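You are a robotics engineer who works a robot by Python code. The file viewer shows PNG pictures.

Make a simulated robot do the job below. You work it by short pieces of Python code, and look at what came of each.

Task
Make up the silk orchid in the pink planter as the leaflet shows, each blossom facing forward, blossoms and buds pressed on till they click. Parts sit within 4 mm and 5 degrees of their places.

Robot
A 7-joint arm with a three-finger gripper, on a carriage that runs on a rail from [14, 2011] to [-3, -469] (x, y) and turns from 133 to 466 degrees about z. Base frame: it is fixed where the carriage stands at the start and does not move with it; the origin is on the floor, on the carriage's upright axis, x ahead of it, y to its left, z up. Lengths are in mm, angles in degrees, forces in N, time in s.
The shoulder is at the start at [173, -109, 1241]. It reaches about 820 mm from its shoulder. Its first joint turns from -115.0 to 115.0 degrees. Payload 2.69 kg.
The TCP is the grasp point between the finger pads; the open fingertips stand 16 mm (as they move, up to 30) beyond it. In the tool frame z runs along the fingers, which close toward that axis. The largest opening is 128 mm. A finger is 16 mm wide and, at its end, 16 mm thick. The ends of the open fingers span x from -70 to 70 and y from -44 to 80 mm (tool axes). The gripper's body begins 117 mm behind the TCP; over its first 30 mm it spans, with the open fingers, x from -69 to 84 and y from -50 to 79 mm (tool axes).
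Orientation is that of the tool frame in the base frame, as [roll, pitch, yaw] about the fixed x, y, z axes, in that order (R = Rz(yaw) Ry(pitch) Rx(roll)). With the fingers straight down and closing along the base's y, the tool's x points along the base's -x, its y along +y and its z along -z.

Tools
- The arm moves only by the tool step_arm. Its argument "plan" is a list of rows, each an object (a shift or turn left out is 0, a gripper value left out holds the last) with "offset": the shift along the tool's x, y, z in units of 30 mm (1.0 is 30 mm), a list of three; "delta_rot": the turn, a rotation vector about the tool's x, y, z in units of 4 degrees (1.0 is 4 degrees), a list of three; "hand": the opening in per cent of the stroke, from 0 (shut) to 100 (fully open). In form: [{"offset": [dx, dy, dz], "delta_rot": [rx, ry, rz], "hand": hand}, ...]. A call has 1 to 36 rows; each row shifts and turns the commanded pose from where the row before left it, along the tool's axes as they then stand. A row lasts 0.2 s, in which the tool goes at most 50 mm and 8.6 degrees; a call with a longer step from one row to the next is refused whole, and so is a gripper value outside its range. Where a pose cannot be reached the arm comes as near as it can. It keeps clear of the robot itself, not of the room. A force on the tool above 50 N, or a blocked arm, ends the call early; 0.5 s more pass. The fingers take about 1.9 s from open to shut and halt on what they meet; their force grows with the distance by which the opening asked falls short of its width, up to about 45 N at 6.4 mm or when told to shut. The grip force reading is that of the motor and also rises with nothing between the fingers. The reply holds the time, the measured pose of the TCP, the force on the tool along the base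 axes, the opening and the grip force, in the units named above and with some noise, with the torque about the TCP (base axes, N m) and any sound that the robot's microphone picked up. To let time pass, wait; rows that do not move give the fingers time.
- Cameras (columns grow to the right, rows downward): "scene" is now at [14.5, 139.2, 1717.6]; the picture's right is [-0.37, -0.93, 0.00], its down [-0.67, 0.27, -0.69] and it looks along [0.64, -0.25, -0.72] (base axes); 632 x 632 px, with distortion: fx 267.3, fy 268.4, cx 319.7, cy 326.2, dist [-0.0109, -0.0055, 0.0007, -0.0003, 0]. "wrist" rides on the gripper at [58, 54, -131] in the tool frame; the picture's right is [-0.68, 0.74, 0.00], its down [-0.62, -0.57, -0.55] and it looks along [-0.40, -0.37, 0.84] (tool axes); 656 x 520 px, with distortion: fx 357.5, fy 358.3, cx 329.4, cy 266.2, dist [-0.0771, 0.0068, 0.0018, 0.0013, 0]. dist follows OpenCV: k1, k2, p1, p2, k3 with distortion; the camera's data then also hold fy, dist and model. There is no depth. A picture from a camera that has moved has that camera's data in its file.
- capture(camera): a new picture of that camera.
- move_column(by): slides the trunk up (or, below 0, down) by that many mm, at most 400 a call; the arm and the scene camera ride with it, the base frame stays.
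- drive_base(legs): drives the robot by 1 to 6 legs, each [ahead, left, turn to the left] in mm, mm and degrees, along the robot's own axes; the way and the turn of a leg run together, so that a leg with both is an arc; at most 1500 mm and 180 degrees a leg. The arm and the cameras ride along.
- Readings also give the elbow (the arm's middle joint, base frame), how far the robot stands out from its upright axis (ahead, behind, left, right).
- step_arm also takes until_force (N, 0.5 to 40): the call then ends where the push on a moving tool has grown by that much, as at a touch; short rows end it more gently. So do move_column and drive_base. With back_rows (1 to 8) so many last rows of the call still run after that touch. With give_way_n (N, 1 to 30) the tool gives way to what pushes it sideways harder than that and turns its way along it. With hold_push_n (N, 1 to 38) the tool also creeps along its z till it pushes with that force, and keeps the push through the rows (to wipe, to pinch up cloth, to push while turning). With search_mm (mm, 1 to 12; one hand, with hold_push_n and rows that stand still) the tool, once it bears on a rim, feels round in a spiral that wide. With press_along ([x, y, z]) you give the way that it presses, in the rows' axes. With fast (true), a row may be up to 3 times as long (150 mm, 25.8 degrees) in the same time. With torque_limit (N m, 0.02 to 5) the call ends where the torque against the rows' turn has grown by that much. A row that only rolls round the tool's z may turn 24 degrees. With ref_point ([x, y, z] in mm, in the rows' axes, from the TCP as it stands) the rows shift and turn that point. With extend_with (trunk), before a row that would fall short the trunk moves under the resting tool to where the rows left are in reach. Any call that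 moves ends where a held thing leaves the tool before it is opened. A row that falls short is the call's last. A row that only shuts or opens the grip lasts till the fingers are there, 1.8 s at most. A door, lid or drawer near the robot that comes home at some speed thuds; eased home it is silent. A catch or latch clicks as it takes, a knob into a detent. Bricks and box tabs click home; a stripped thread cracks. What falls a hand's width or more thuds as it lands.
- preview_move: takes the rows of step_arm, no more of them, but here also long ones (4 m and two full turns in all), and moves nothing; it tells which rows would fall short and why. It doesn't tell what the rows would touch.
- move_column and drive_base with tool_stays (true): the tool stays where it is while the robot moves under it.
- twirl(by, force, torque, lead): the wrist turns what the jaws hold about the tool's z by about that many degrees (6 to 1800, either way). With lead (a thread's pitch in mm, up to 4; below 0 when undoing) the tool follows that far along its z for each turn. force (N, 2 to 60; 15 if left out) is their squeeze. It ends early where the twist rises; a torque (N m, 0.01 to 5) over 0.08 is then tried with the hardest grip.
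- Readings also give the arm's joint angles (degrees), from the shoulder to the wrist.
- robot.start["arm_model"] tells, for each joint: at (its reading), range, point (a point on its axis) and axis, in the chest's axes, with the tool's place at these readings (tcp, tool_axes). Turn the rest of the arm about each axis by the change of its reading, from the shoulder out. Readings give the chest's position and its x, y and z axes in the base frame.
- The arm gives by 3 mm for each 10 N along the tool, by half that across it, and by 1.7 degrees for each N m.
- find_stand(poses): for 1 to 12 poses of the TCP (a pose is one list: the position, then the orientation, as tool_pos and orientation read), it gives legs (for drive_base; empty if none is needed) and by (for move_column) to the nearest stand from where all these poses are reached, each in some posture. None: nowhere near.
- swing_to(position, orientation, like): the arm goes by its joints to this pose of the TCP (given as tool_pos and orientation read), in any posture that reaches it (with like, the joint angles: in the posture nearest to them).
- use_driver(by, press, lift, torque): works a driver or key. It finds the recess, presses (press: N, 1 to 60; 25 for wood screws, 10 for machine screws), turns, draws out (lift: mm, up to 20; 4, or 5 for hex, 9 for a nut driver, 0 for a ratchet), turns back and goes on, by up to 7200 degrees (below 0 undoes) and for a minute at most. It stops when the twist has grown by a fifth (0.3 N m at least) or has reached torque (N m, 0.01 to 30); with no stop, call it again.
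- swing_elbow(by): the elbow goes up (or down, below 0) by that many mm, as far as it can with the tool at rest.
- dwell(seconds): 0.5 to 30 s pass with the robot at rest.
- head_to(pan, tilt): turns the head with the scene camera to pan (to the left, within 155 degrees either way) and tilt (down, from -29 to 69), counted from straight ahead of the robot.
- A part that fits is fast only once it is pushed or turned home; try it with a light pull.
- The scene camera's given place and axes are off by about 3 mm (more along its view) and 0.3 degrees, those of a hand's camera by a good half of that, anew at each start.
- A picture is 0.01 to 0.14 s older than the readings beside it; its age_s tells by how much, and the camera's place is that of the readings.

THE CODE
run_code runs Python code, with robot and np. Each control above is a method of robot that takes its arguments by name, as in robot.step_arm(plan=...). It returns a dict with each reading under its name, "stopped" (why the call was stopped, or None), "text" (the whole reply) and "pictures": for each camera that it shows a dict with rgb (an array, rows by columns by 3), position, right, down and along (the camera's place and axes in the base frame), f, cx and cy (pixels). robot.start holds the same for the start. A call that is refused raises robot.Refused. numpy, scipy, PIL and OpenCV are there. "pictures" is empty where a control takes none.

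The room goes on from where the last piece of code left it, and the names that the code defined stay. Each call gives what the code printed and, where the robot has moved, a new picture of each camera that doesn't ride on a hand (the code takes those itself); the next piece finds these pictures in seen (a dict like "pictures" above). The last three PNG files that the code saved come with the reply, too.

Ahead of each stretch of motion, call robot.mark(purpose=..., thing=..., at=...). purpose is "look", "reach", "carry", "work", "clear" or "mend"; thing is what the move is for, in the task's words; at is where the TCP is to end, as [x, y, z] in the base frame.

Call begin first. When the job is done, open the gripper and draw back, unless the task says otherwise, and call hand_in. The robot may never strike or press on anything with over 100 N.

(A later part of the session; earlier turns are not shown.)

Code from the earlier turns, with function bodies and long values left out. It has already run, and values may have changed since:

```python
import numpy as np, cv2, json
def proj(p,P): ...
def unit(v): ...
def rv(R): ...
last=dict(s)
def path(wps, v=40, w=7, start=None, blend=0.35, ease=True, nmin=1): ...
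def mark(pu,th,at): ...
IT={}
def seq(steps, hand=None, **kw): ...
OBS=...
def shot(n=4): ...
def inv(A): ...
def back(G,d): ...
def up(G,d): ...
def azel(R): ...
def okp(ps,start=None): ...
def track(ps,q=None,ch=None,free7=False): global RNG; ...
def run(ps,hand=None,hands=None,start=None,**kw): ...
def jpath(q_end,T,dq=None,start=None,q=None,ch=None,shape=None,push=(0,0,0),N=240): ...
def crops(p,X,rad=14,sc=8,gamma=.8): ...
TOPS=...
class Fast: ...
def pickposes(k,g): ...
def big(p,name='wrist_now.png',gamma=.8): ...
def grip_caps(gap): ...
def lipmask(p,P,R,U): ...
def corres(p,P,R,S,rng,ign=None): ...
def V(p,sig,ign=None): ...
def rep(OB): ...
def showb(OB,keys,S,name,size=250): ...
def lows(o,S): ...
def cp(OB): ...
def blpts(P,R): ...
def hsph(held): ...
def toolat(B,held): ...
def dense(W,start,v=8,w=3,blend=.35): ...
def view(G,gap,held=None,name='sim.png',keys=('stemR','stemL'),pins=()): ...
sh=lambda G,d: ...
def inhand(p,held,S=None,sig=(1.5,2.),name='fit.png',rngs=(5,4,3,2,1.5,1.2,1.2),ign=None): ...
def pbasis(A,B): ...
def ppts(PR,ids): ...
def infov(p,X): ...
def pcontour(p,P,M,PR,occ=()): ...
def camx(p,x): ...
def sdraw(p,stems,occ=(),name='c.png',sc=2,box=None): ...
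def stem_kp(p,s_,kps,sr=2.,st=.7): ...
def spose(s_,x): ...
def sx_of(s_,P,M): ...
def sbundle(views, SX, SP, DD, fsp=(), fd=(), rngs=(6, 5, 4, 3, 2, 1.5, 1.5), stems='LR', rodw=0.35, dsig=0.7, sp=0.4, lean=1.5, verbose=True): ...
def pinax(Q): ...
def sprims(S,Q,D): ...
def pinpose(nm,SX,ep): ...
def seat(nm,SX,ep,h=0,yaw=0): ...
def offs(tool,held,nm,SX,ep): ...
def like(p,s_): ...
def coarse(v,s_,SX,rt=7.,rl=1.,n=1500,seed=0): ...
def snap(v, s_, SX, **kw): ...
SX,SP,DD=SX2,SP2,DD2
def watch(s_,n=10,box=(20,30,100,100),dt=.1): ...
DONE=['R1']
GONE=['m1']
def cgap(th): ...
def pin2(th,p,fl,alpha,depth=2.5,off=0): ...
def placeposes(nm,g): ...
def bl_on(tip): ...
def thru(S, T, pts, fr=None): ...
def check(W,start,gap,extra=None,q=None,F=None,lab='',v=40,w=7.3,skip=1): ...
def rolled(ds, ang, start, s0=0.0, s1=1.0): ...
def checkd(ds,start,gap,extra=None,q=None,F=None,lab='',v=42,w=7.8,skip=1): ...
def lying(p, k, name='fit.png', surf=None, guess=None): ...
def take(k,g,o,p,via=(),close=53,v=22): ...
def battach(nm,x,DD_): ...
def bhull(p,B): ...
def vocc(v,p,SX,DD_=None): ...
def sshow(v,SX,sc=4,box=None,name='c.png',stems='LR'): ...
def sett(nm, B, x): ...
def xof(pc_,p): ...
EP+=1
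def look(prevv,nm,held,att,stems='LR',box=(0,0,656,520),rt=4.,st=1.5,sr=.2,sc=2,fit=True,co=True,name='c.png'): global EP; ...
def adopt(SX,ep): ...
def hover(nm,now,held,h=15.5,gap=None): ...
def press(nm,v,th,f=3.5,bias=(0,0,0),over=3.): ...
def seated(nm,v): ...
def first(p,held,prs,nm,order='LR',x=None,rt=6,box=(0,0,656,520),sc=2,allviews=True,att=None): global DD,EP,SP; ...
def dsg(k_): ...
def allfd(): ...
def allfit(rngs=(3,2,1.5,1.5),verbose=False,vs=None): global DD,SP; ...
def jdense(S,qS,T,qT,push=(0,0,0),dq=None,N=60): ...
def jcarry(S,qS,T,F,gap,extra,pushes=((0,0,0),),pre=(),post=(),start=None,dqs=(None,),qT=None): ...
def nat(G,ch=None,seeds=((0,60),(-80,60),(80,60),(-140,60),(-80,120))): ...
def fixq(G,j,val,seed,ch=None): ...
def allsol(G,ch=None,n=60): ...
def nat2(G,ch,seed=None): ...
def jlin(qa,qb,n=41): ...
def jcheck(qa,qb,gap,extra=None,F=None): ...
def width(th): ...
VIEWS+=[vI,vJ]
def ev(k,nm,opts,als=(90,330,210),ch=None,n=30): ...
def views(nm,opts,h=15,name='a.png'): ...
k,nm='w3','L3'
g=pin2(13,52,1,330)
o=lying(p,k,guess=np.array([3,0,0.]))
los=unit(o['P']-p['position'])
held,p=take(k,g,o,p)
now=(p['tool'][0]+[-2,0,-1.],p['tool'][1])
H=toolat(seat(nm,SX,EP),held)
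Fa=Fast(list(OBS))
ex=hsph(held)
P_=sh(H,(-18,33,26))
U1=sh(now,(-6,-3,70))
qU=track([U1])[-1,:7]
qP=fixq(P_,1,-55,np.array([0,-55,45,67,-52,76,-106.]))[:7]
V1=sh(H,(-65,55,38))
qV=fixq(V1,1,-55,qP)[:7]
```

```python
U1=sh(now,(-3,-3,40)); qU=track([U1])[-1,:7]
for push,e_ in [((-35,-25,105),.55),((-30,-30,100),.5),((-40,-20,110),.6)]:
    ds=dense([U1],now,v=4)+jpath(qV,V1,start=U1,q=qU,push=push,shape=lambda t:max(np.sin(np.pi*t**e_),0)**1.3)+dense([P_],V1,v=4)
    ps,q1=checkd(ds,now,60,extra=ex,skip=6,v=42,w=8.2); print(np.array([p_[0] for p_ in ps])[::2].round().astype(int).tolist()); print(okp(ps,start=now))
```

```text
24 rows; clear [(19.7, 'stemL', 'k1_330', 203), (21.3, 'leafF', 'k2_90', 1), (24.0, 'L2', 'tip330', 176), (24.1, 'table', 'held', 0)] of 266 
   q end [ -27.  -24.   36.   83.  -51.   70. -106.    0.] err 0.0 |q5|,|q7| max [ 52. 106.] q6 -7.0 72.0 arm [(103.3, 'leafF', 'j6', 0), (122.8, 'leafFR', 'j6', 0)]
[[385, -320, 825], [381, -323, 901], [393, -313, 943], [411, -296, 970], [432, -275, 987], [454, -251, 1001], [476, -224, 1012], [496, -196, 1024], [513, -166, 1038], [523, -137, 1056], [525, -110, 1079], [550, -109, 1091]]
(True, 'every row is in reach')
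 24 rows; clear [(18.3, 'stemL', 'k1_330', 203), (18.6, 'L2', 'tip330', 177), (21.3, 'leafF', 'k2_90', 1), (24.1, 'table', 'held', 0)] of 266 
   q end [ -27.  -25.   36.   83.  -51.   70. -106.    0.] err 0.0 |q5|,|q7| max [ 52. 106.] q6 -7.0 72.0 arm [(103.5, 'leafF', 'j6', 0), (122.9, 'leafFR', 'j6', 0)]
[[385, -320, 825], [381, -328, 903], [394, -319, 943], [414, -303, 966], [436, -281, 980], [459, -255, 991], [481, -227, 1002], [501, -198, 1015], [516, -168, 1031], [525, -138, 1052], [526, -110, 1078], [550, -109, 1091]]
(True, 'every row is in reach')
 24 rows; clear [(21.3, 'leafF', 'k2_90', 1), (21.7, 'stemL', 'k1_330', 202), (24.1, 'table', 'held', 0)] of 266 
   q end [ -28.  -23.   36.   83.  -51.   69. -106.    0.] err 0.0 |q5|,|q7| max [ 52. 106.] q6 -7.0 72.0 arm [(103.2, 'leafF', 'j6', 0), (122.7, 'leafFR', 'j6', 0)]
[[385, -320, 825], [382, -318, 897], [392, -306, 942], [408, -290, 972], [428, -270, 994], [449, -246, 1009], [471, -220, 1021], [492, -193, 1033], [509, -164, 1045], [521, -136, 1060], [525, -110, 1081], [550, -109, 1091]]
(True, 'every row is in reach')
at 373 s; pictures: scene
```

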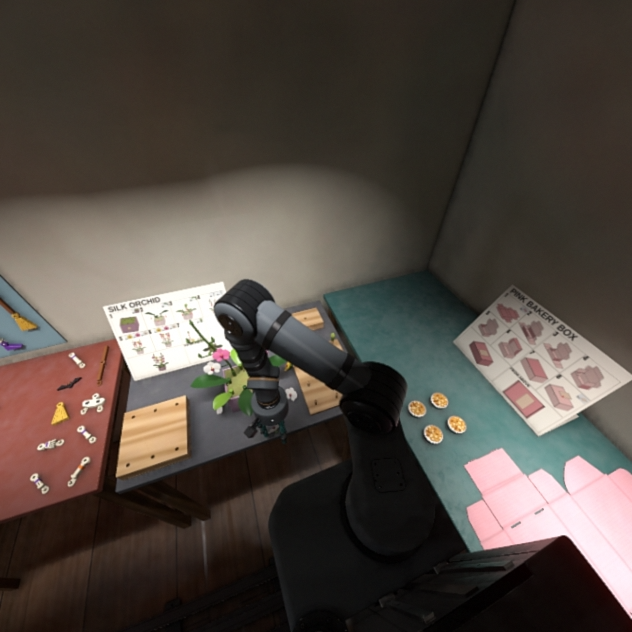

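```python
V1=sh(H,(-62,60,38)); qV=fixq(V1,1,-55,qP)[:7]
ds=dense([U1],now,v=4)+jpath(qV,V1,start=U1,q=qU,push=(-42,-18,110),shape=lambda t:max(np.sin(np.pi*t**.6),0)**1.3)+dense([P_],V1,v=4)
ps,q1=checkd(ds,now,60,extra=ex,skip=6,v=40,w=8.2); ps=ps[:-2]+path([P_],start=ps[-3],v=22); ok=okp(ps,start=now); print(ok,Fa.why(dense(ps[2:],ps[1],v=6,blend=.5),60,extra=ex))
if ok[0]:
    mark('carry','white blossom',H[0]); r=run(ps,start=now)
    pH=shot(); h1=inhand(pH,held); big(pH); print({a:proj(pH,np.array(TOPS[a])[None]).round(1).tolist() for a in TOPS})
```

```text
24 rows; clear [(19.6, 'stemL', 'k1_330', 199), (21.3, 'leafF', 'k2_90', 1), (24.1, 'table', 'held', 0), (28.7, 'L2', 'tip330', 174)] of 266 
   q end [ -28.  -23.   36.   83.  -51.   69. -106.    0.] err 0.0 |q5|,|q7| max [ 52. 106.] q6 -7.0 73.0 arm [(102.4, 'leafF', 'j6', 0), (121.9, 'leafFR', 'j6', 0)]
(True, 'every row is in reach') [(19.9, 'stemL', 'k1_330', 56), (21.5, 'leafF', 'held', 14), (62.2, 'table', 'held', 0)]
t 379.2 pos [573.6, -117.3, 1084.6] ori [179.1, -27.7, -25.1] F [-0.5, -0.1, 0.2] T [-0.01, -0.02, 0.03] gap 59.7 gf 38.1 
 q [-26.5, -24.1, 37.3, 81.4, -51.3, 70.3, -106.2] chest [-3.0, -465.8, 1206.1]  
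  >> joints allow a turn about the tool's z of: [280.0, -60.0]
 cam-err [ 4.    0.56 -1.71] [-0.1   0.03 -0.32]
in hand: shift [ 0.48  0.53 -0.84] turn(blossom axes) [ 0.16 -0.52 -0.1 ] rms 0.15 125 33 sd [0.11 0.13 0.52 0.18 0.19 0.32]
{'B': [405.8, 58.2], 'L': [426.5, 126.6], 'FL': [472.3, 145.4], 'F': [500.1, 99.8], 'R': [477.8, 27.6], 'FR': [525.2, 49.5]}
at 379 s; pictures: scene, fit.png, wrist_now.png
```

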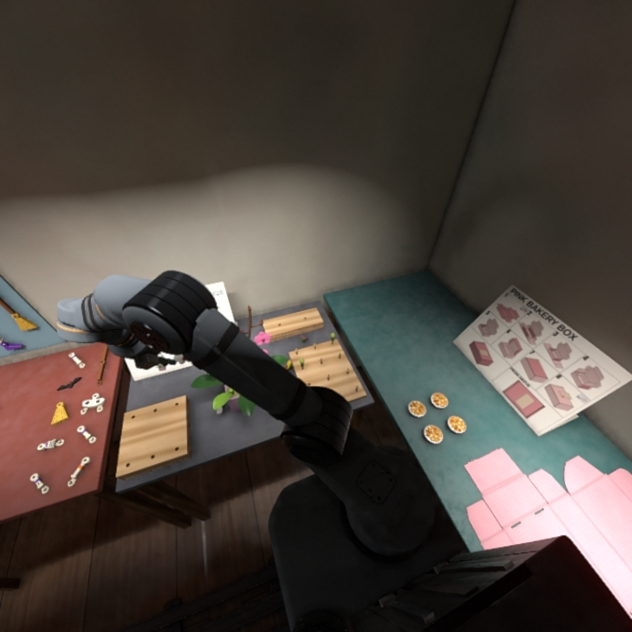

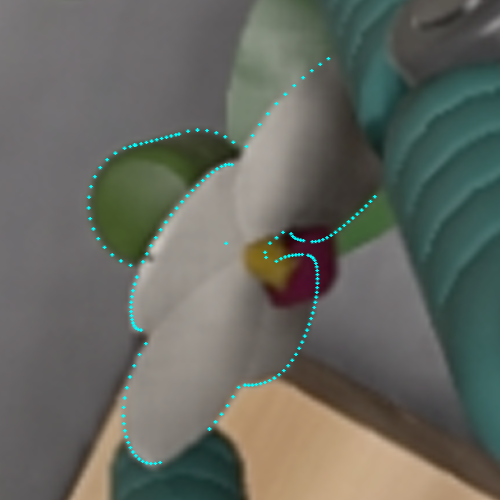

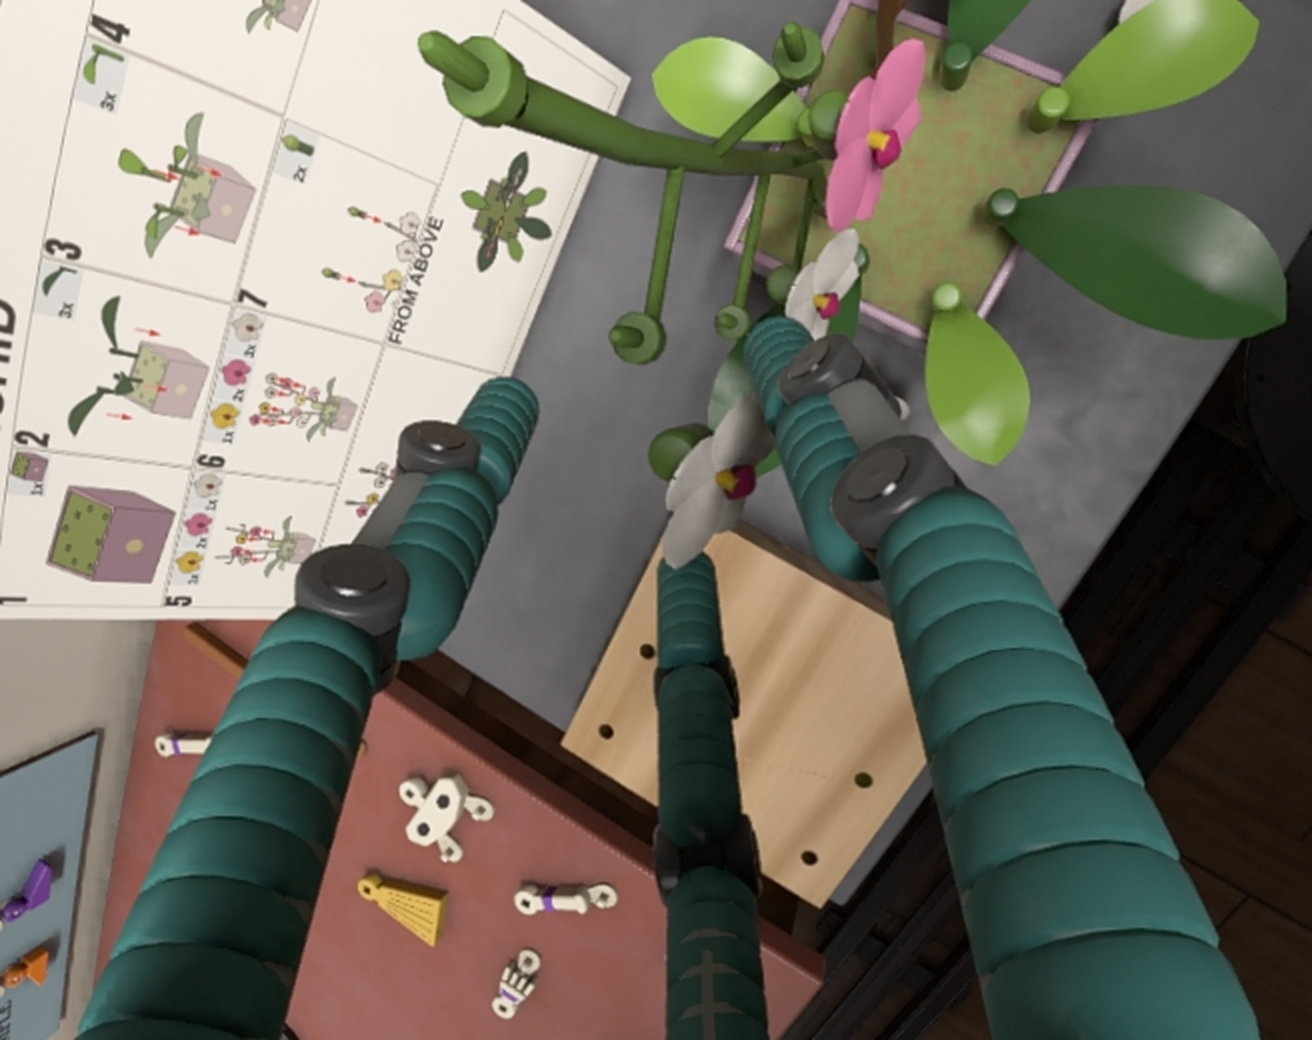

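```python
ks_=['FL','F','R','FR']
crops(pH,[(473,148),(501.5,101.5),(478,28.5),(526,50.5)],rad=12,sc=10).save('a.png')
```

```text
[[473.0, 148.0], [501.5, 101.5], [478.0, 28.5], [526.0, 50.5]]
at 379 s; pictures: a.png
```

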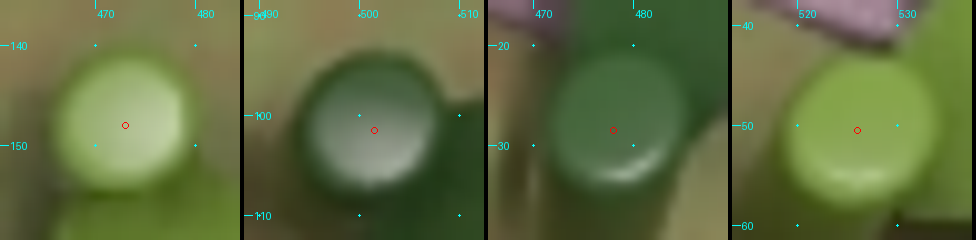

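```python
prs=[(np.array(TOPS[a]),u) for a,u in zip(ks_,[(472.8,147.7),(501.2,100.8),(478.5,27.8),(526.4,50.3)])]
held=h1; vH=first(pH,held,prs,'L3',order='L')
```

```text
pnp [ 1.1  -1.72 -4.74 -0.03 -0.02 -0.01] res px [ 0.  -0.4 -0.1  0.4 -0.   0.1  0.1 -0.1] sd [2.44 2.46 2.23]
coarse L [-0.3 -1.  -5.  -0.  -0.2] score 0.46
cam [ 2.74 -2.44 -2.24  0.19  0.32  0.16] {'pts': [-0.1, -0.9, -0.3, 0.2, 0.2, 0.1, -0.0, -0.0], 'L': (0.44, 475), 'R': (0.29, 22), 'L1': (0.54, 106), 'L2': (0.13, 178)}
stem (22, 'L') [ 0.39 -0.21 -0.02 -0.89 -0.84  0.04]
stem (22, 'R') [-0.01 -0.11  0.03  1.1  -0.12  0.04]
mouth over collar 23.70 side [-11.5   31.31  -0.66] turn off [ 0.   0.5 -0.7]
all: cam [ 3.04 -2.24 -2.22  0.16  0.37  0.15] {'pts': [-0.1, -0.9, -0.3, 0.2, 0.2, 0.1, -0.1, -0.0], 'L': (0.38, 472), 'R': (0.3, 22), 'L1': (0.18, 106), 'L2': (0.15, 178)} [[0.55, -0.08, -0.06, -0.89, -0.83, 0.09], [-0.02, -0.11, 0.03, 1.01, -0.17, 0.06]] fo -0.20
{'L1': [-0.0, 0.2, 0.7], 'L2': [-0.1, -0.0, 0.5], 'L3': [0.4, -0.1, 0.1], 'L4': [-0.2, 0.1, 0.6], 'L5': [0.6, -0.0, -0.3], 'Lt': [0.3, -0.2, 0.5], 'R1': [-0.0, 0.2, 0.7], 'R2': [-0.1, 0.1, 0.4], 'R3': [0.2, -0.1, -0.0], 'R4': [-0.1, 0.0, 0.6], 'R5': [0.5, -0.0, -0.1], 'Rt': [0.3, -0.1, 0.5], 'Rb1': [-0.2, 0.9, 0.6], 'Rr1': [-0.1, -0.7, -0.2], 'Rb2': [0.2, 0.5, 0.3], 'Rr2': [-0.2, -0.3, -0.2], 'Lb1': [-0.3, 0.6, 0.4], 'Lr1': [-0.1, -0.2, 0.1], 'Lb2': [0.0, 0.5, 0.2], 'Lr2': [-0.0, 0.5, 0.3], 'Rb3': [-0.6, 0.5, 1.0], 'Rr3': [0.2, -0.2, 0.0]}
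mouth over collar 23.66 side [-11.47  31.3   -0.65] turn off [-0.   0.6 -0.7]
at 379 s; pictures: c.png
```

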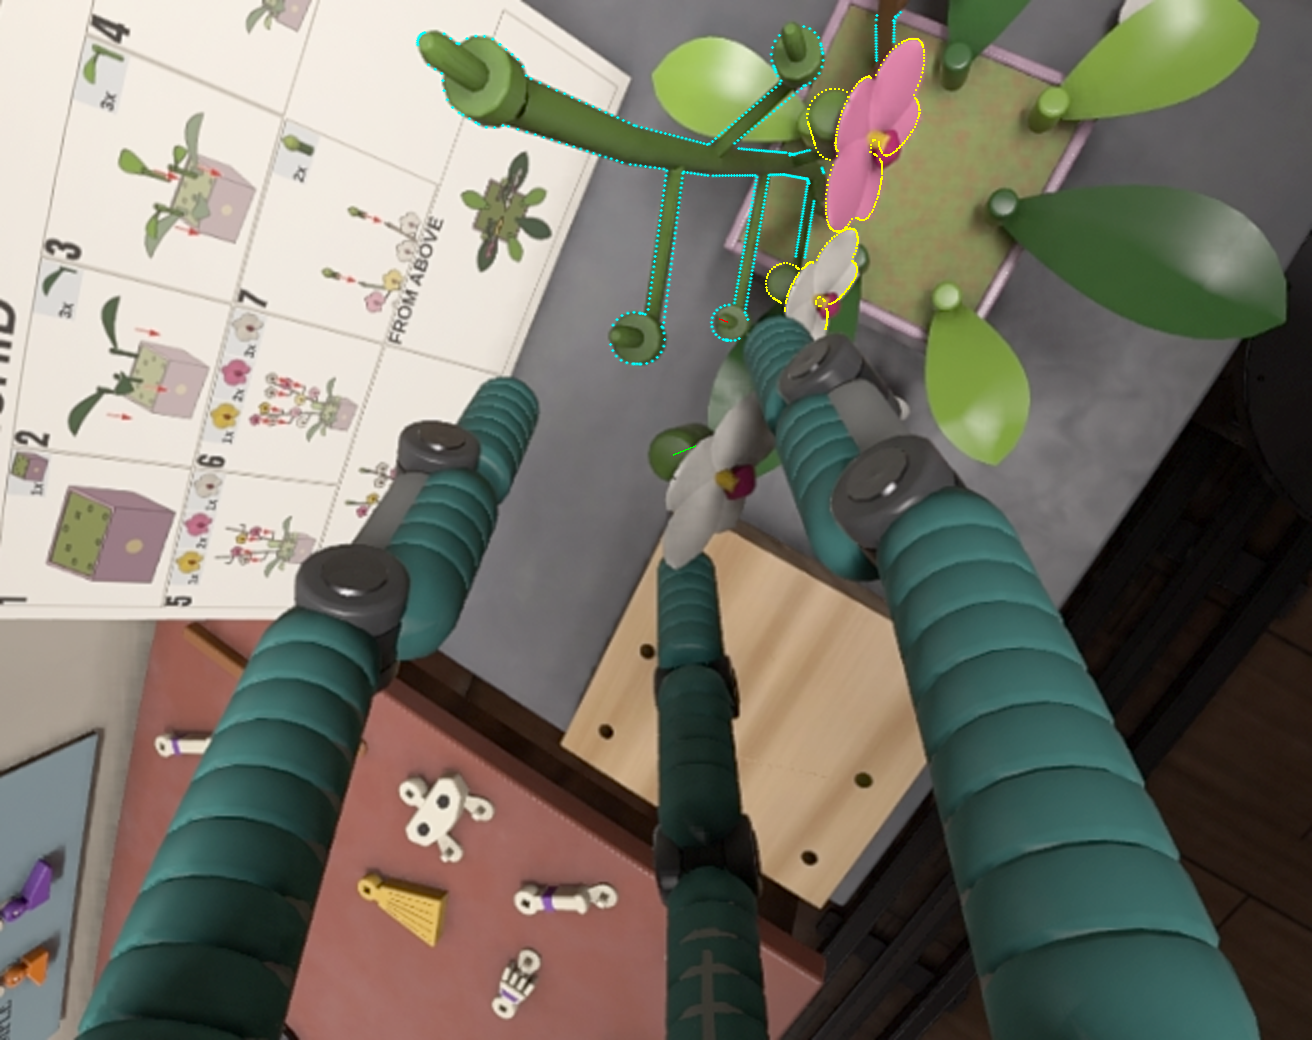

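```python
r=hover('L3',vH['tool'],held,h=17)
vI=look(vH,'L3',held,DONE,stems='L',box=(170,0,570,320),sc=3)
```

```text
move [ 11.1 -31.5  -6. ] [(4.7, 'stemL', 'held', 12)] down [(8.2, 'stemL', 'mid330', 2), (9.1, 'L2', 'tip90', 2)]
t 380.6 pos [583.4, -149.5, 1077.6] ori [179.1, -28.3, -24.5] F [0.6, -0.1, -0.6] T [0.01, 0.0, 0.02] gap 59.7 gf 37.2 
 q [-22.9, -25.5, 35.0, 87.8, -51.6, 64.5, -103.8] chest [-2.8, -465.8, 1206.1]  
  >> joints allow a turn about the tool's z of: [270.0, -60.0]
 cam-err [-1.2   2.19  2.67] [-0.34 -0.2  -0.25]
in hand: shift [ 0.11  0.09 -0.21] turn(blossom axes) [ 0.08  0.15 -0.09] rms 0.16 126 34 sd [0.11 0.13 0.51 0.18 0.18 0.33]
coarse L [ 1.3 -0.3 -0.8 -0.1  0.4] score 0.45
cam [-0.59 -0.09 -0.58  0.01  0.09 -0.01] {'L': (0.32, 354), 'L2': (0.21, 143)}
stem (23, 'L') [ 0.09  0.01  0.09 -0.76 -0.72  0.05]
stem (23, 'R') [-0. -0.  0.  0. -0.  0.]
mouth over collar 16.65 side [-0.22  0.59 -0.01] turn off [-0.2  0.1  0. ]
at 381 s; pictures: scene, c.png
```

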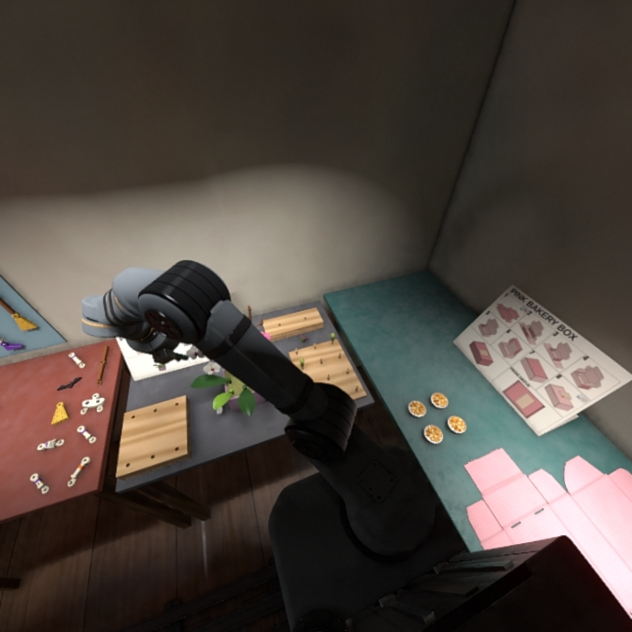

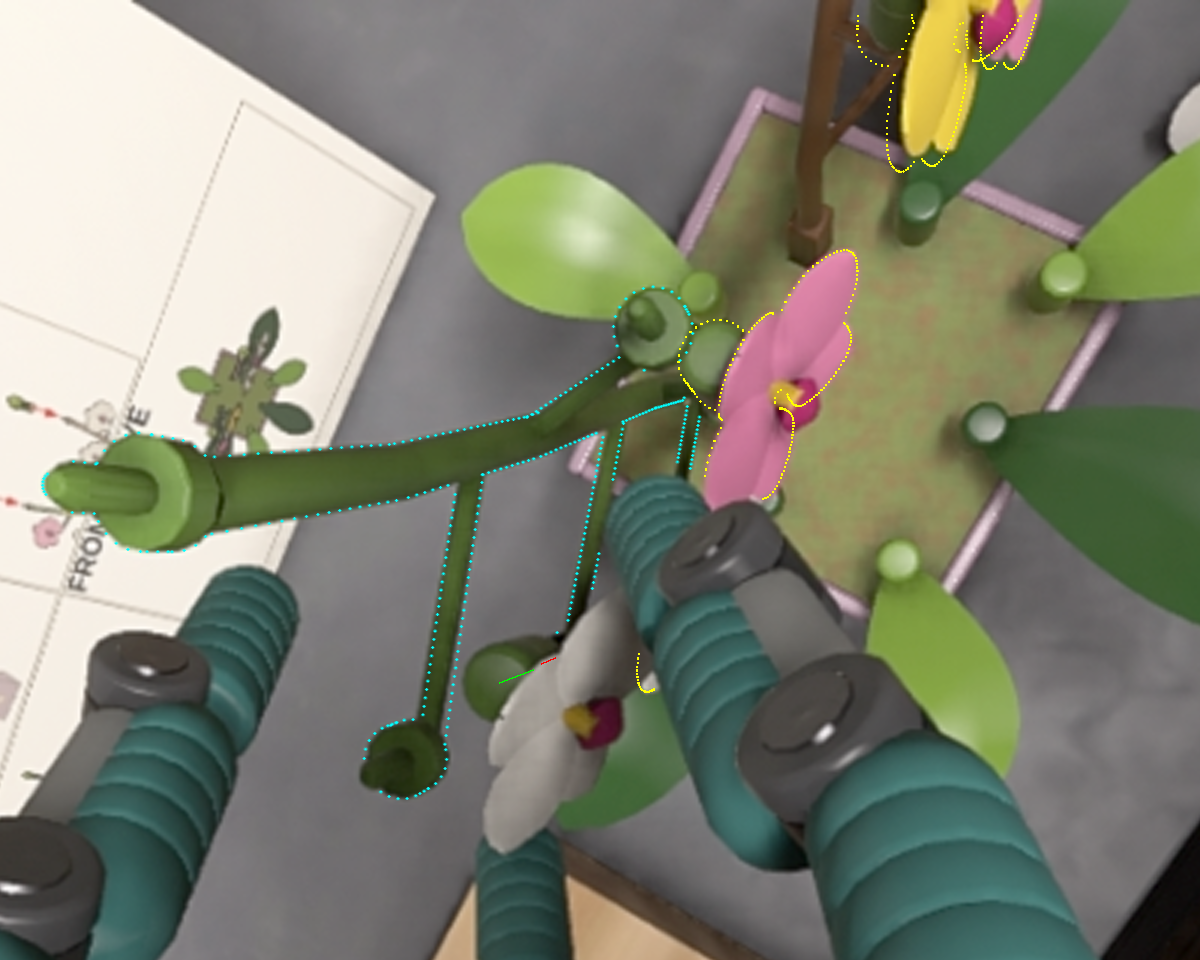

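```python
SX[EP,'R']=SX[21,'R'].copy(); SX[22,'R']=SX[21,'R'].copy()
r=press('L3',vI,'white blossom',bias=(0,0,0),over=4)
vJ=look(vI,'L3',held,DONE,box=(170,0,570,320),sc=3)
```

```text
t 383.4 pos [582.7, -149.8, 1061.8] ori [179.2, -28.2, -24.4] F [0.4, 0.2, 0.3] T [0.04, 0.01, 0.0] gap 59.7 gf 37.9 
 q [-22.3, -26.3, 36.3, 89.7, -51.9, 61.3, -100.3] chest [-3.0, -465.9, 1206.1] STOP stopped in row 10: the force on the tool changed by as much as was asked; the commanded pose now lies on the row's line, as far along as the tool got
  >> joints allow a turn about the tool's z of: [270.0, -70.0]
  >> heard: snap
  >> stopped in row 10: the force on the tool changed by as much as was asked; the commanded pose now lies on the row's line, as far along as the tool got
in hand: shift [ 0.14  0.13 -0.31] turn(blossom axes) [0.01 0.05 0.03] rms 0.14 128 32 sd [0.11 0.14 0.51 0.18 0.17 0.34]
coarse L [-1.4  0.4 -2.  -0.1  0.2] score 0.46
cam [ 0.73  0.4   0.37  0.02 -0.07  0.02] {'L': (0.33, 391), 'R': (0.31, 86), 'R1': (0.43, 12), 'R2': (0.14, 55), 'L2': (0.2, 135)}
stem (24, 'L') [ 0.16  0.35  0.14 -0.81 -1.    0.12]
stem (24, 'R') [-0.28 -0.42 -0.2   0.78 -0.15  0.66]
mouth over collar 0.17 side [-0.88 -0.65 -0.01] turn off [-0.2  0.4  0.1]
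at 383 s; pictures: scene, c.png
```

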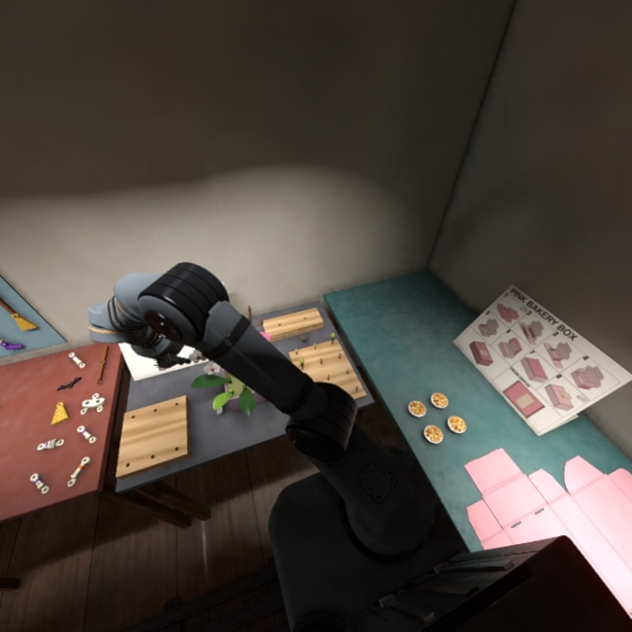

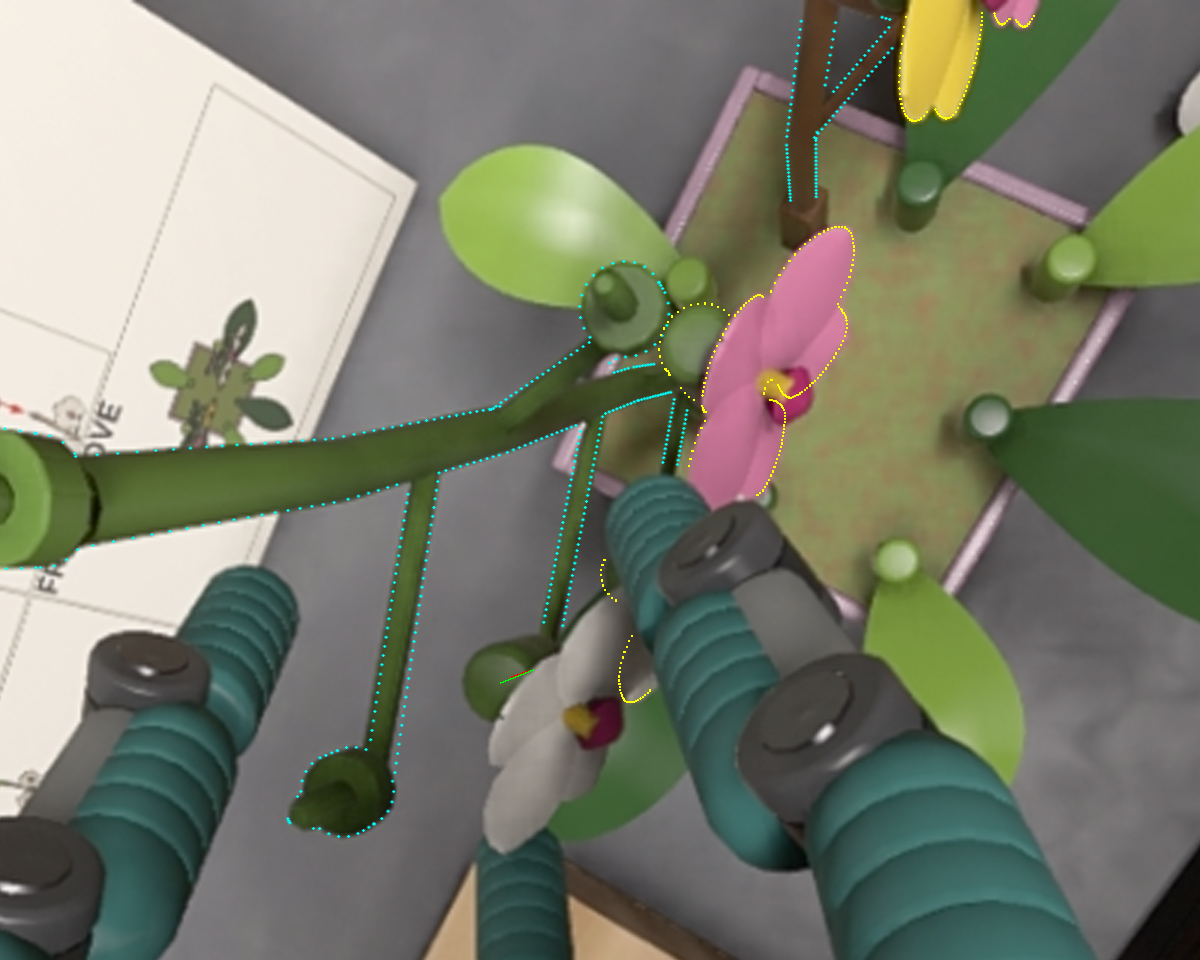

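```python
seated('L3',vJ); VIEWS+=[vJ]; now=vJ['tool']; qn=np.array(last['joint angles'],float)
ev('y1','L4',[(-26,74,-1),(-22,74,-1),(-26,66,-1)],als=(330,210))
views('L4',[(-26,74,-1,a) for a in(330,210,90)])
```

```text
L3 seated off [-0.66  0.88  0.17] [-0.4 -0.1  0.2]
(-26, 74, -1, 330) G [ 635. -410.  807.] [-156.   68.] [(3.4, 'table', 'tip210', 0), (4.1, 'pegboard', 'tip90', 0)] H [ 555. -215. 1106.] [-102.   65.] [(13.2, 'stemL', 'k1_90', 0)] [(15.1, 'stemL', 'k1_90', 0), (313.9, 'table', 'tip330', 2)]
     pick [(59, [50, -67, 70, 88, -101, -2, -82]), (57, [47, -65, 70, 90, -61, -2, -123])] [(60, [52, -70, 71, 86, 40, 3, 135]), (60, [50, -68, 70, 87, 63, 2, 112])]
     place [(23, [61, -94, 49, 51, -141, -74, -94]), (23, [30, -60, 30, 88, -141, -55, -111])] [(55, [44, -77, 37, 74, 5, 61, 44]), (55, [43, -76, 37, 75, 5, 60, 44])]
(-26, 74, -1, 210) G [ 635. -410.  807.] [-156.   68.] [(3.4, 'table', 'tip90', 0), (4.1, 'pegboard', 'tip330', 0)] H [ 555. -215. 1106.] [-102.   65.] [(13.2, 'stemL', 'k1_330', 0)] [(15.1, 'stemL', 'k1_330', 0), (313.9, 'table', 'tip210', 2)]
(-22, 74, -1, 330) G [ 636. -411.  807.] [-146.   70.] [(2.1, 'pegboard', 'tip90', 0), (3.3, 'leafR', 'mid210', 3)] H [ 555. -214. 1106.] [-104.   69.] [(12.0, 'stemL', 'k1_90', 0)] [(13.5, 'stemL', 'k1_90', 0), (313.5, 'table', 'tip330', 2)]
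     pick [(57, [43, -57, 69, 90, -104, -7, -81]), (50, [34, -46, 67, 97, -67, -8, -120])] [(60, [52, -68, 71, 82, 35, 10, 133]), (59, [46, -61, 70, 88, 57, 8, 111])]
     place [(21, [56, -91, 50, 48, -143, -78, -89]), (18, [27, -60, 30, 85, -146, -59, -104])] [(56, [44, -79, 40, 67, -3, 68, 47]), (56, [41, -75, 38, 71, -1, 65, 46])]
(-22, 74, -1, 210) G [ 636. -411.  807.] [-146.   70.] [(2.1, 'pegboard', 'tip330', 0), (3.3, 'leafR', 'mid90', 3)] H [ 555. -214. 1106.] [-104.   69.] [(12.0, 'stemL', 'k1_330', 0)] [(13.5, 'stemL', 'k1_330', 0), (313.5, 'table', 'tip210', 2)]
(-26, 66, -1, 330) G [ 637. -408.  805.] [-172.   75.] [(-8.4, 'leafR', 'prox210', 1), (-3.8, 'R3', 'wrist', 0)] H [ 553. -214. 1103.] [-120.   63.] [(13.5, 'stemL', 'tip90', 0)] [(14.9, 'stemL', 'tip90', 0), (306.9, 'table', 'tip330', 2)]
     pick [(48, [19, -32, 66, 99, 85, -2, 87]), (47, [16, -29, 66, 100, 56, -2, 116])] [(59, [37, -56, 69, 88, -23, 10, -166]), (49, [22, -37, 66, 98, -61, 3, -128])]
     place [(13, [27, -62, 24, 101, -151, -38, -110]), (12, [66, -103, 46, 60, -152, -59, -93])] [(49, [43, -80, 31, 87, 4, 44, 55]), (49, [49, -86, 34, 81, 2, 47, 56])]
(-26, 66, -1, 210) G [ 637. -408.  805.] [-172.   75.] [(-8.4, 'leafR', 'prox90', 1), (-5.3, 'R3', 'palm', 3)] H [ 553. -214. 1103.] [-120.   63.] [(13.5, 'stemL', 'tip330', 0)] [(14.9, 'stemL', 'tip330', 0), (306.9, 'table', 'tip210', 2)]
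at 383 s; pictures: a.png
```

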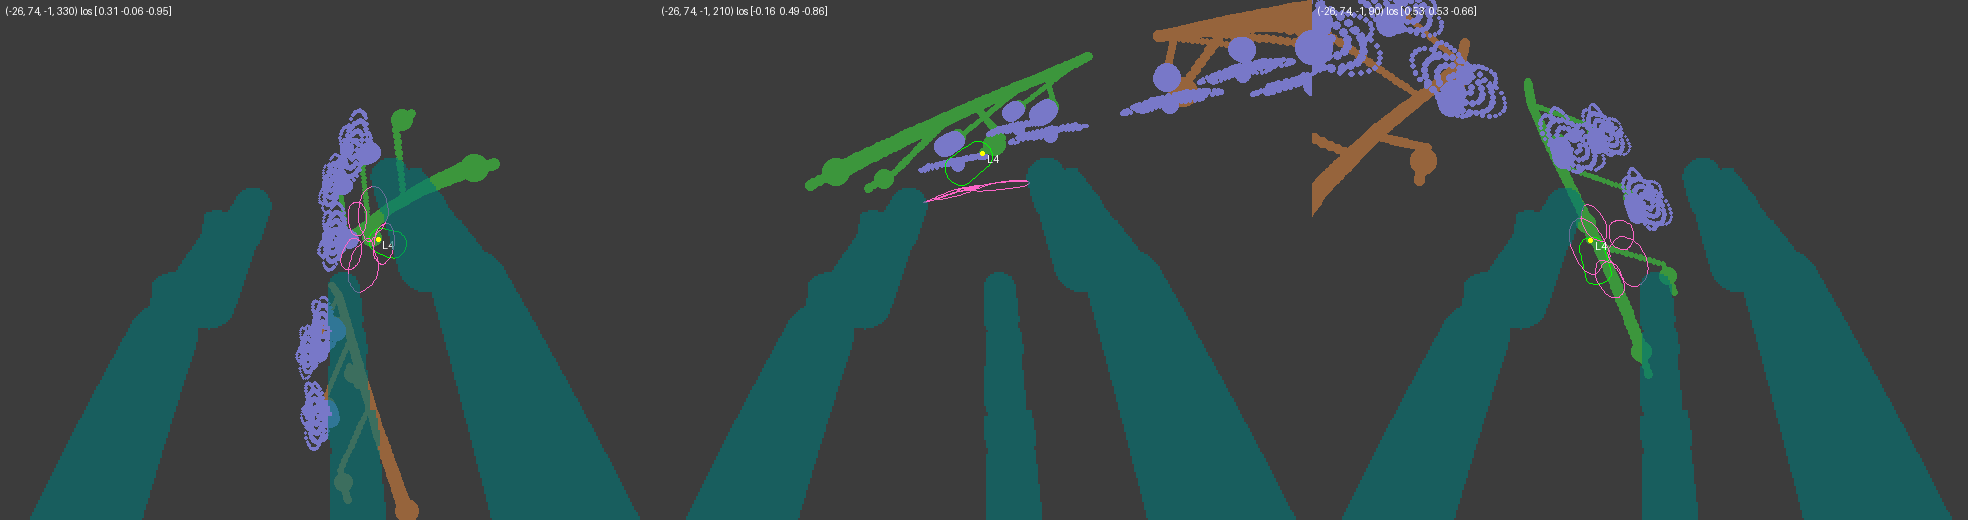

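```python
k,nm='y1','L4'; Fp=Fast([a for a in OBS if a!=k]); Fa=Fast(list(OBS))
for al in (330,210):
  print(al)
  for th in (-32,-29,-26,-23,-20):
    row=[]
    for pp in (70,74,78,82,86):
        g=pin2(th,pp,-1,al); G,A=pickposes(k,g); H,B,C_=placeposes(nm,g)
        c1=min(Fp(A,65).min(),Fp([G],58).min()); c2=min(Fa(B,64).min(),Fa(C_+[H],58).min()); row.append('%4.1f/%4.1f'%(c1,c2))
    print(th,row)
for o_ in [(-26,74,-1,330),(-26,74,-1,210),(-25,76,-1,330)]:
    g=pin2(*o_); G,A=pickposes(k,g); print(o_,Fp.why(A+[back(G,100)],65,n=8))
```

```text
330
-32 ['-0.7/13.0', ' 0.7/13.1', ' 0.7/13.3', '-1.6/13.1', '-3.0/11.9']
-29 ['-2.5/13.4', ' 2.1/13.5', ' 2.1/12.9', ' 2.1/11.5', ' 2.0/10.2']
-26 ['-4.1/13.7', ' 3.4/13.2', ' 3.5/11.6', ' 3.5/10.1', ' 3.5/ 8.7']
-23 ['-4.9/14.0', ' 2.1/12.2', ' 2.2/10.5', ' 2.4/ 9.0', ' 2.4/ 7.6']
-20 ['-5.0/13.5', ' 0.9/11.6', ' 0.9/ 9.9', ' 0.9/ 8.3', ' 0.9/ 6.8']
210
-32 ['-0.7/13.0', ' 0.7/13.1', ' 0.7/13.3', '-1.6/13.1', '-3.0/11.9']
-29 ['-2.5/13.4', ' 2.1/13.5', ' 2.1/12.9', ' 2.1/11.5', ' 2.0/10.2']
-26 ['-4.1/13.7', ' 3.4/13.2', ' 3.5/11.6', ' 3.5/10.1', ' 3.5/ 8.7']
-23 ['-4.9/14.0', ' 2.1/12.2', ' 2.2/10.5', ' 2.4/ 9.0', ' 2.4/ 7.6']
-20 ['-5.0/13.5', ' 0.9/11.6', ' 0.9/ 9.9', ' 0.9/ 8.3', ' 0.9/ 6.8']
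(-26, 74, -1, 330) [(3.6, 'table', 'tip210', 0), (3.9, 'pegboard', 'tip90', 0), (4.0, 'leafR', 'mid210', 3), (25.5, 'pegs', 'k1_90', 0)]
(-26, 74, -1, 210) [(3.6, 'table', 'tip90', 0), (3.9, 'pegboard', 'tip330', 0), (4.0, 'leafR', 'mid90', 3), (25.5, 'pegs', 'k1_330', 0)]
(-25, 76, -1, 330) [(3.4, 'pegboard', 'tip90', 0), (4.1, 'table', 'tip210', 0), (7.4, 'leafR', 'mid210', 3), (21.2, 'bud1', 'k1_90', 2), (24.6, 'pegs', 'k1_90', 0)]
at 383 s; pictures: none, as the robot has not moved
```

```python
g=pin2(-26,78,-1,330); G,A=pickposes(k,g); H,B,C_=placeposes(nm,g); T=back(G,45)
print(np.round(azel(G[1])),np.round(azel(H[1])),Fp.why(A+[back(G,100),back(G,140)],66,n=6)); print([Fp.why([back(G,d_)],66,n=2) for d_ in (30,45,60,80,100,130)])
for lab,X_ in(('T',T),('G',G),('H',H)):
    print(lab,[s[:2] for s in allsol(X_,n=50) if s[1][1]<20][::2])
print('release',[(gp,Fast([a for a in OBS if a!='L3']).why([now],gp,n=2)) for gp in (60,64,67)])
zb=-now[1][:,2]
for d in [zb*28,zb*28+[0,6,0],zb*25+[4,8,0],zb*40]:
    B1=sh(now,d); print(np.round(d),Fa.why(dense([B1],now,v=3),66,n=3),[Fa.why(dense([sh(B1,e_)],B1,v=4),66,n=1) for e_ in ([-30,40,20],[-10,40,40],[-30,25,50])])
```

```text
[-152.   65.] [-93.  65.] [(3.4, 'table', 'tip210', 0), (3.9, 'pegboard', 'tip90', 0), (9.6, 'leafR', 'k2_330', 2), (18.7, 'bud1', 'k1_90', 2)]
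[[(9.2, 'leafR', 'k2_330', 0), (19.3, 'bud1', 'k1_90', 0)], [(10.2, 'leafR', 'mid330', 0), (19.6, 'bud1', 'k1_90', 0)], [(10.3, 'leafR', 'mid330', 0)], [(10.1, 'leafR', 'k1_330', 0)], [(10.5, 'leafR', 'tip330', 0), (107.0, 'table', 'tip90', 0)], [(14.7, 'leafR', 'tip210', 0), (134.2, 'table', 'tip90', 0)]]
T [(52, [60, -76, 63, 95, -58, -6, -124]), (50, [62, -79, 64, 92, 100, 5, 73]), (47, [65, -82, 65, 90, -98, -5, -84]), (47, [53, -69, 61, 100, -34, -9, -147]), (45, [67, -84, 65, 88, 64, 5, 109]), (45, [67, -85, 65, 88, -117, -6, -64]), (41, [71, -88, 67, 84, 39, 7, 133]), (37, [40, -53, 59, 110, -20, -17, -161]), (33, [33, -44, 58, 114, -18, -20, -163]), (32, [70, -87, 66, 85, -132, -7, -49]), (25, [-5, 11, 57, 122, 137, 28, 0]), (12, [77, -94, 69, 77, -152, -12, -26])]
G [(57, [52, -69, 70, 90, -38, -8, -143]), (55, [51, -67, 70, 92, -33, -9, -148]), (52, [60, -77, 72, 84, 99, 5, 74]), (50, [62, -79, 73, 81, 78, 5, 95]), (49, [63, -81, 74, 80, 64, 5, 109]), (47, [64, -81, 74, 79, -117, -5, -64]), (45, [67, -85, 75, 76, 39, 7, 134]), (43, [69, -87, 76, 73, 31, 8, 141]), (41, [65, -82, 74, 78, -123, -6, -58]), (37, [21, -28, 66, 110, -17, -25, -166]), (34, [66, -83, 74, 77, -130, -6, -51]), (24, [-4, 8, 65, 113, 140, 28, -1])]
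H [(59, [45, -76, 42, 65, 4, 71, 40]), (57, [41, -72, 39, 70, 5, 68, 39]), (55, [37, -68, 37, 75, 6, 66, 38]), (53, [34, -63, 35, 78, 7, 65, 37]), (45, [15, -41, 27, 93, 12, 60, 31]), (42, [4, -25, 24, 98, 13, 59, 26]), (41, [-1, -19, 23, 99, 13, 60, 23]), (40, [-7, -10, 22, 101, 13, 61, 21]), (28, [62, -94, 59, 30, -7, 92, 40]), (27, [31, -61, 34, 81, -137, -64, -109]), (26, [37, -67, 37, 75, -138, -66, -106])]
release [(60, [(7.9, 'stemL', 'mid330', 0), (8.9, 'L2', 'tip90', 0)]), (64, [(8.5, 'L2', 'tip90', 0), (9.7, 'stemL', 'mid330', 0)]), (67, [(8.3, 'L2', 'tip90', 0), (11.0, 'stemL', 'mid330', 0)])]
[-12.   6.  25.] [(2.2, 'L3', 'tip90', 0), (10.5, 'stemL', 'mid330', 8), (294.3, 'table', 'tip210', 9)] [[(10.7, 'stemL', 'tip330', 1)], [(11.5, 'stemL', 'tip330', 0)], [(10.8, 'stemL', 'tip330', 0)]]
[-12.  12.  25.] [(1.9, 'L3', 'tip90', 1), (10.6, 'stemL', 'mid330', 0), (290.8, 'table', 'tip210', 9)] [[(13.8, 'stemL', 'tip330', 0)], [(14.5, 'stemL', 'tip330', 0)], [(13.7, 'stemL', 'tip330', 0)]]
[-6. 13. 22.] [(1.3, 'L3', 'tip90', 1), (10.9, 'stemL', 'mid330', 0), (291.7, 'table', 'tip210', 8)] [[(10.9, 'L3', 'tip90', 0)], [(11.0, 'L3', 'tip90', 0)], [(11.7, 'L3', 'tip90', 0)]]
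[-17.   8.  35.] [(2.2, 'L3', 'tip90', 0), (10.5, 'stemL', 'mid330', 8), (293.8, 'table', 'tip210', 10)] [[(10.7, 'stemL', 'tip330', 1)], [(11.5, 'stemL', 'tip330', 0)], [(10.8, 'stemL', 'tip330', 0)]]
at 383 s; pictures: none, as the robot has not moved
```

```python
B1=sh(now,zb*28+[0,3,0]); B2=sh(B1,(-45,42,25)); T=sh(back(G,45),(2,-3,0)); T2=sh(back(G,135),(0,-30,0))
for pts,fr in [([(460,-200,1125),(480,-380,1040)],[.25,.75]),([(455,-190,1120),(480,-400,1030)],[.25,.8])]:
    W=[B1,B2]+thru(B2,T2,pts,fr)+[T2,T]; ps,q1=check(W,now,66,skip=6); print(okp(ps,start=now))
print(track(ps).round()[::2,:7])
```

```text
19 rows; clear [(12.4, 'leafR', 'mid210', 81), (12.7, 'stemL', 'tip330', 0), (20.2, 'bud1', 'tip90', 77), (24.0, 'R3', 'k1_330', 56)] of 88 
   q end [ 64. -81.  65.  90. -96.  -5. -87.   0.] err 0.0 |q5|,|q7| max [ 98. 104.] q6 -7.0 73.0 arm [(52.4, 'R3', 'j6', 9), (77.1, 'stemR', 'j6', 9)]
(True, 'every row is in reach')
 19 rows; clear [(12.4, 'leafR', 'mid210', 82), (12.7, 'stemL', 'tip330', 0), (20.2, 'bud1', 'tip90', 78), (80.0, 'table', 'tip210', 76)] of 89 
   q end [ 64. -81.  65.  90. -96.  -5. -86.   0.] err 0.0 |q5|,|q7| max [ 98. 104.] q6 -7.0 73.0 arm [(52.4, 'R3', 'j6', 9), (77.1, 'stemR', 'j6', 9)]
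(True, 'every row is in reach')
[[ -23.  -26.   35.   89.  -51.   64. -103.]
 [ -28.  -28.   31.   88.  -52.   73. -104.]
 [ -23.  -37.   15.  111.  -51.   62.  -99.]
 [ -15.  -43.    4.  130.  -51.   48.  -99.]
 [  -3.  -44.   -0.  144.  -56.   29.  -98.]
 [  23.  -61.    6.  147.  -76.   13.  -84.]
 [  56.  -83.   25.  130.  -93.    4.  -78.]
 [  66.  -82.   40.  114.  -98.   -4.  -84.]
 [  67.  -81.   54.  100.  -98.   -7.  -87.]
 [  64.  -81.   65.   90.  -96.   -5.  -86.]]
at 383 s; pictures: scene
```

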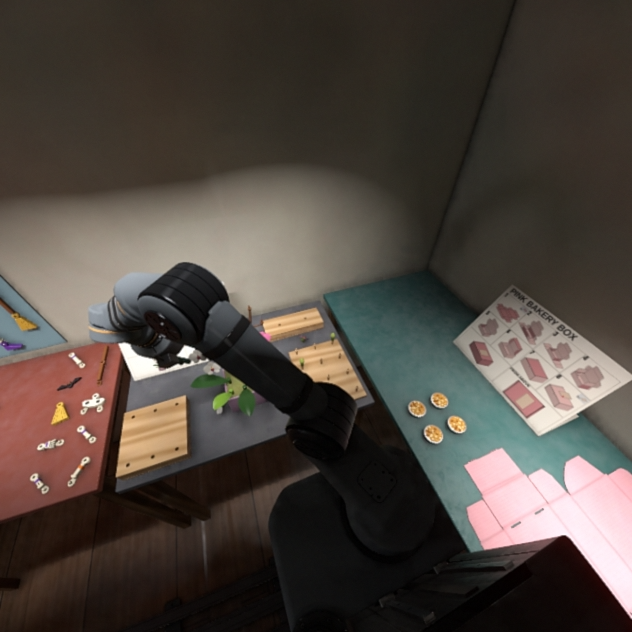

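```python
W=[B1,B2]+thru(B2,T2,[(470,-195,1122),(485,-395,1035)],[.25,.78])+[T2,T]; ps,q1=check(W,now,66,skip=6)
ps=path([B1],start=now,v=14,ease=False)+path(W[1:],start=B1,v=40,w=7.3); ok=okp(ps,start=now); print(ok,len(ps),Fa.why(dense(ps[2:],ps[1],v=6,blend=.5),66,n=4))
if ok[0]:
    mark('clear','white blossom',B1[0]); seq([{'g':66.5}])
    mark('reach','yellow blossom',G[0]); r=run(ps,start=now)
    p=shot(); big(p); print(proj(p,np.array([IT[k]['P']])))
```

```text
19 rows; clear [(12.4, 'leafR', 'mid210', 80), (12.7, 'stemL', 'tip330', 0), (20.2, 'bud1', 'tip90', 76), (27.6, 'R3', 'tip330', 51)] of 87 
   q end [ 64. -81.  64.  90. -94.  -5. -89.   0.] err 0.0 |q5|,|q7| max [ 96. 104.] q6 -7.0 73.0 arm [(52.4, 'R3', 'j6', 9), (77.1, 'stemR', 'j6', 9)]
(True, 'every row is in reach') 21 [(11.3, 'stemL', 'tip330', 3), (11.4, 'L3', 'tip90', 0), (12.4, 'leafR', 'mid210', 107), (20.2, 'bud1', 'tip90', 102)]
t 383.9 pos [583.7, -151.1, 1062.1] ori [179.2, -28.2, -24.1] F [0.6, 0.4, 0.5] T [-0.02, 0.03, 0.0] gap 66.0 gf 0.0 
 q [-22.1, -26.3, 36.3, 89.8, -51.9, 60.9, -100.6] chest [-2.9, -466.0, 1206.1]  
  >> mean force: [0.04, 0.23, 0.22]
  >> joints allow a turn about the tool's z of: [270.0, -70.0]
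t 388.6 pos [618.5, -422.4, 852.4] ori [-178.0, -25.2, 23.5] F [0.5, 0.0, -0.5] T [-0.01, 0.01, -0.01] gap 66.0 gf 0.1 
 q [64.1, -80.8, 63.8, 90.9, -93.5, -5.0, -89.0] chest [-3.2, -466.1, 1206.7]  
  >> joints allow a turn about the tool's z of: [330.0, -160.0]
 cam-err [0.19 1.72 4.32] [ 0.06 -0.15 -0.01]
[361.25 206.59]
at 389 s; pictures: scene, wrist_now.png
```

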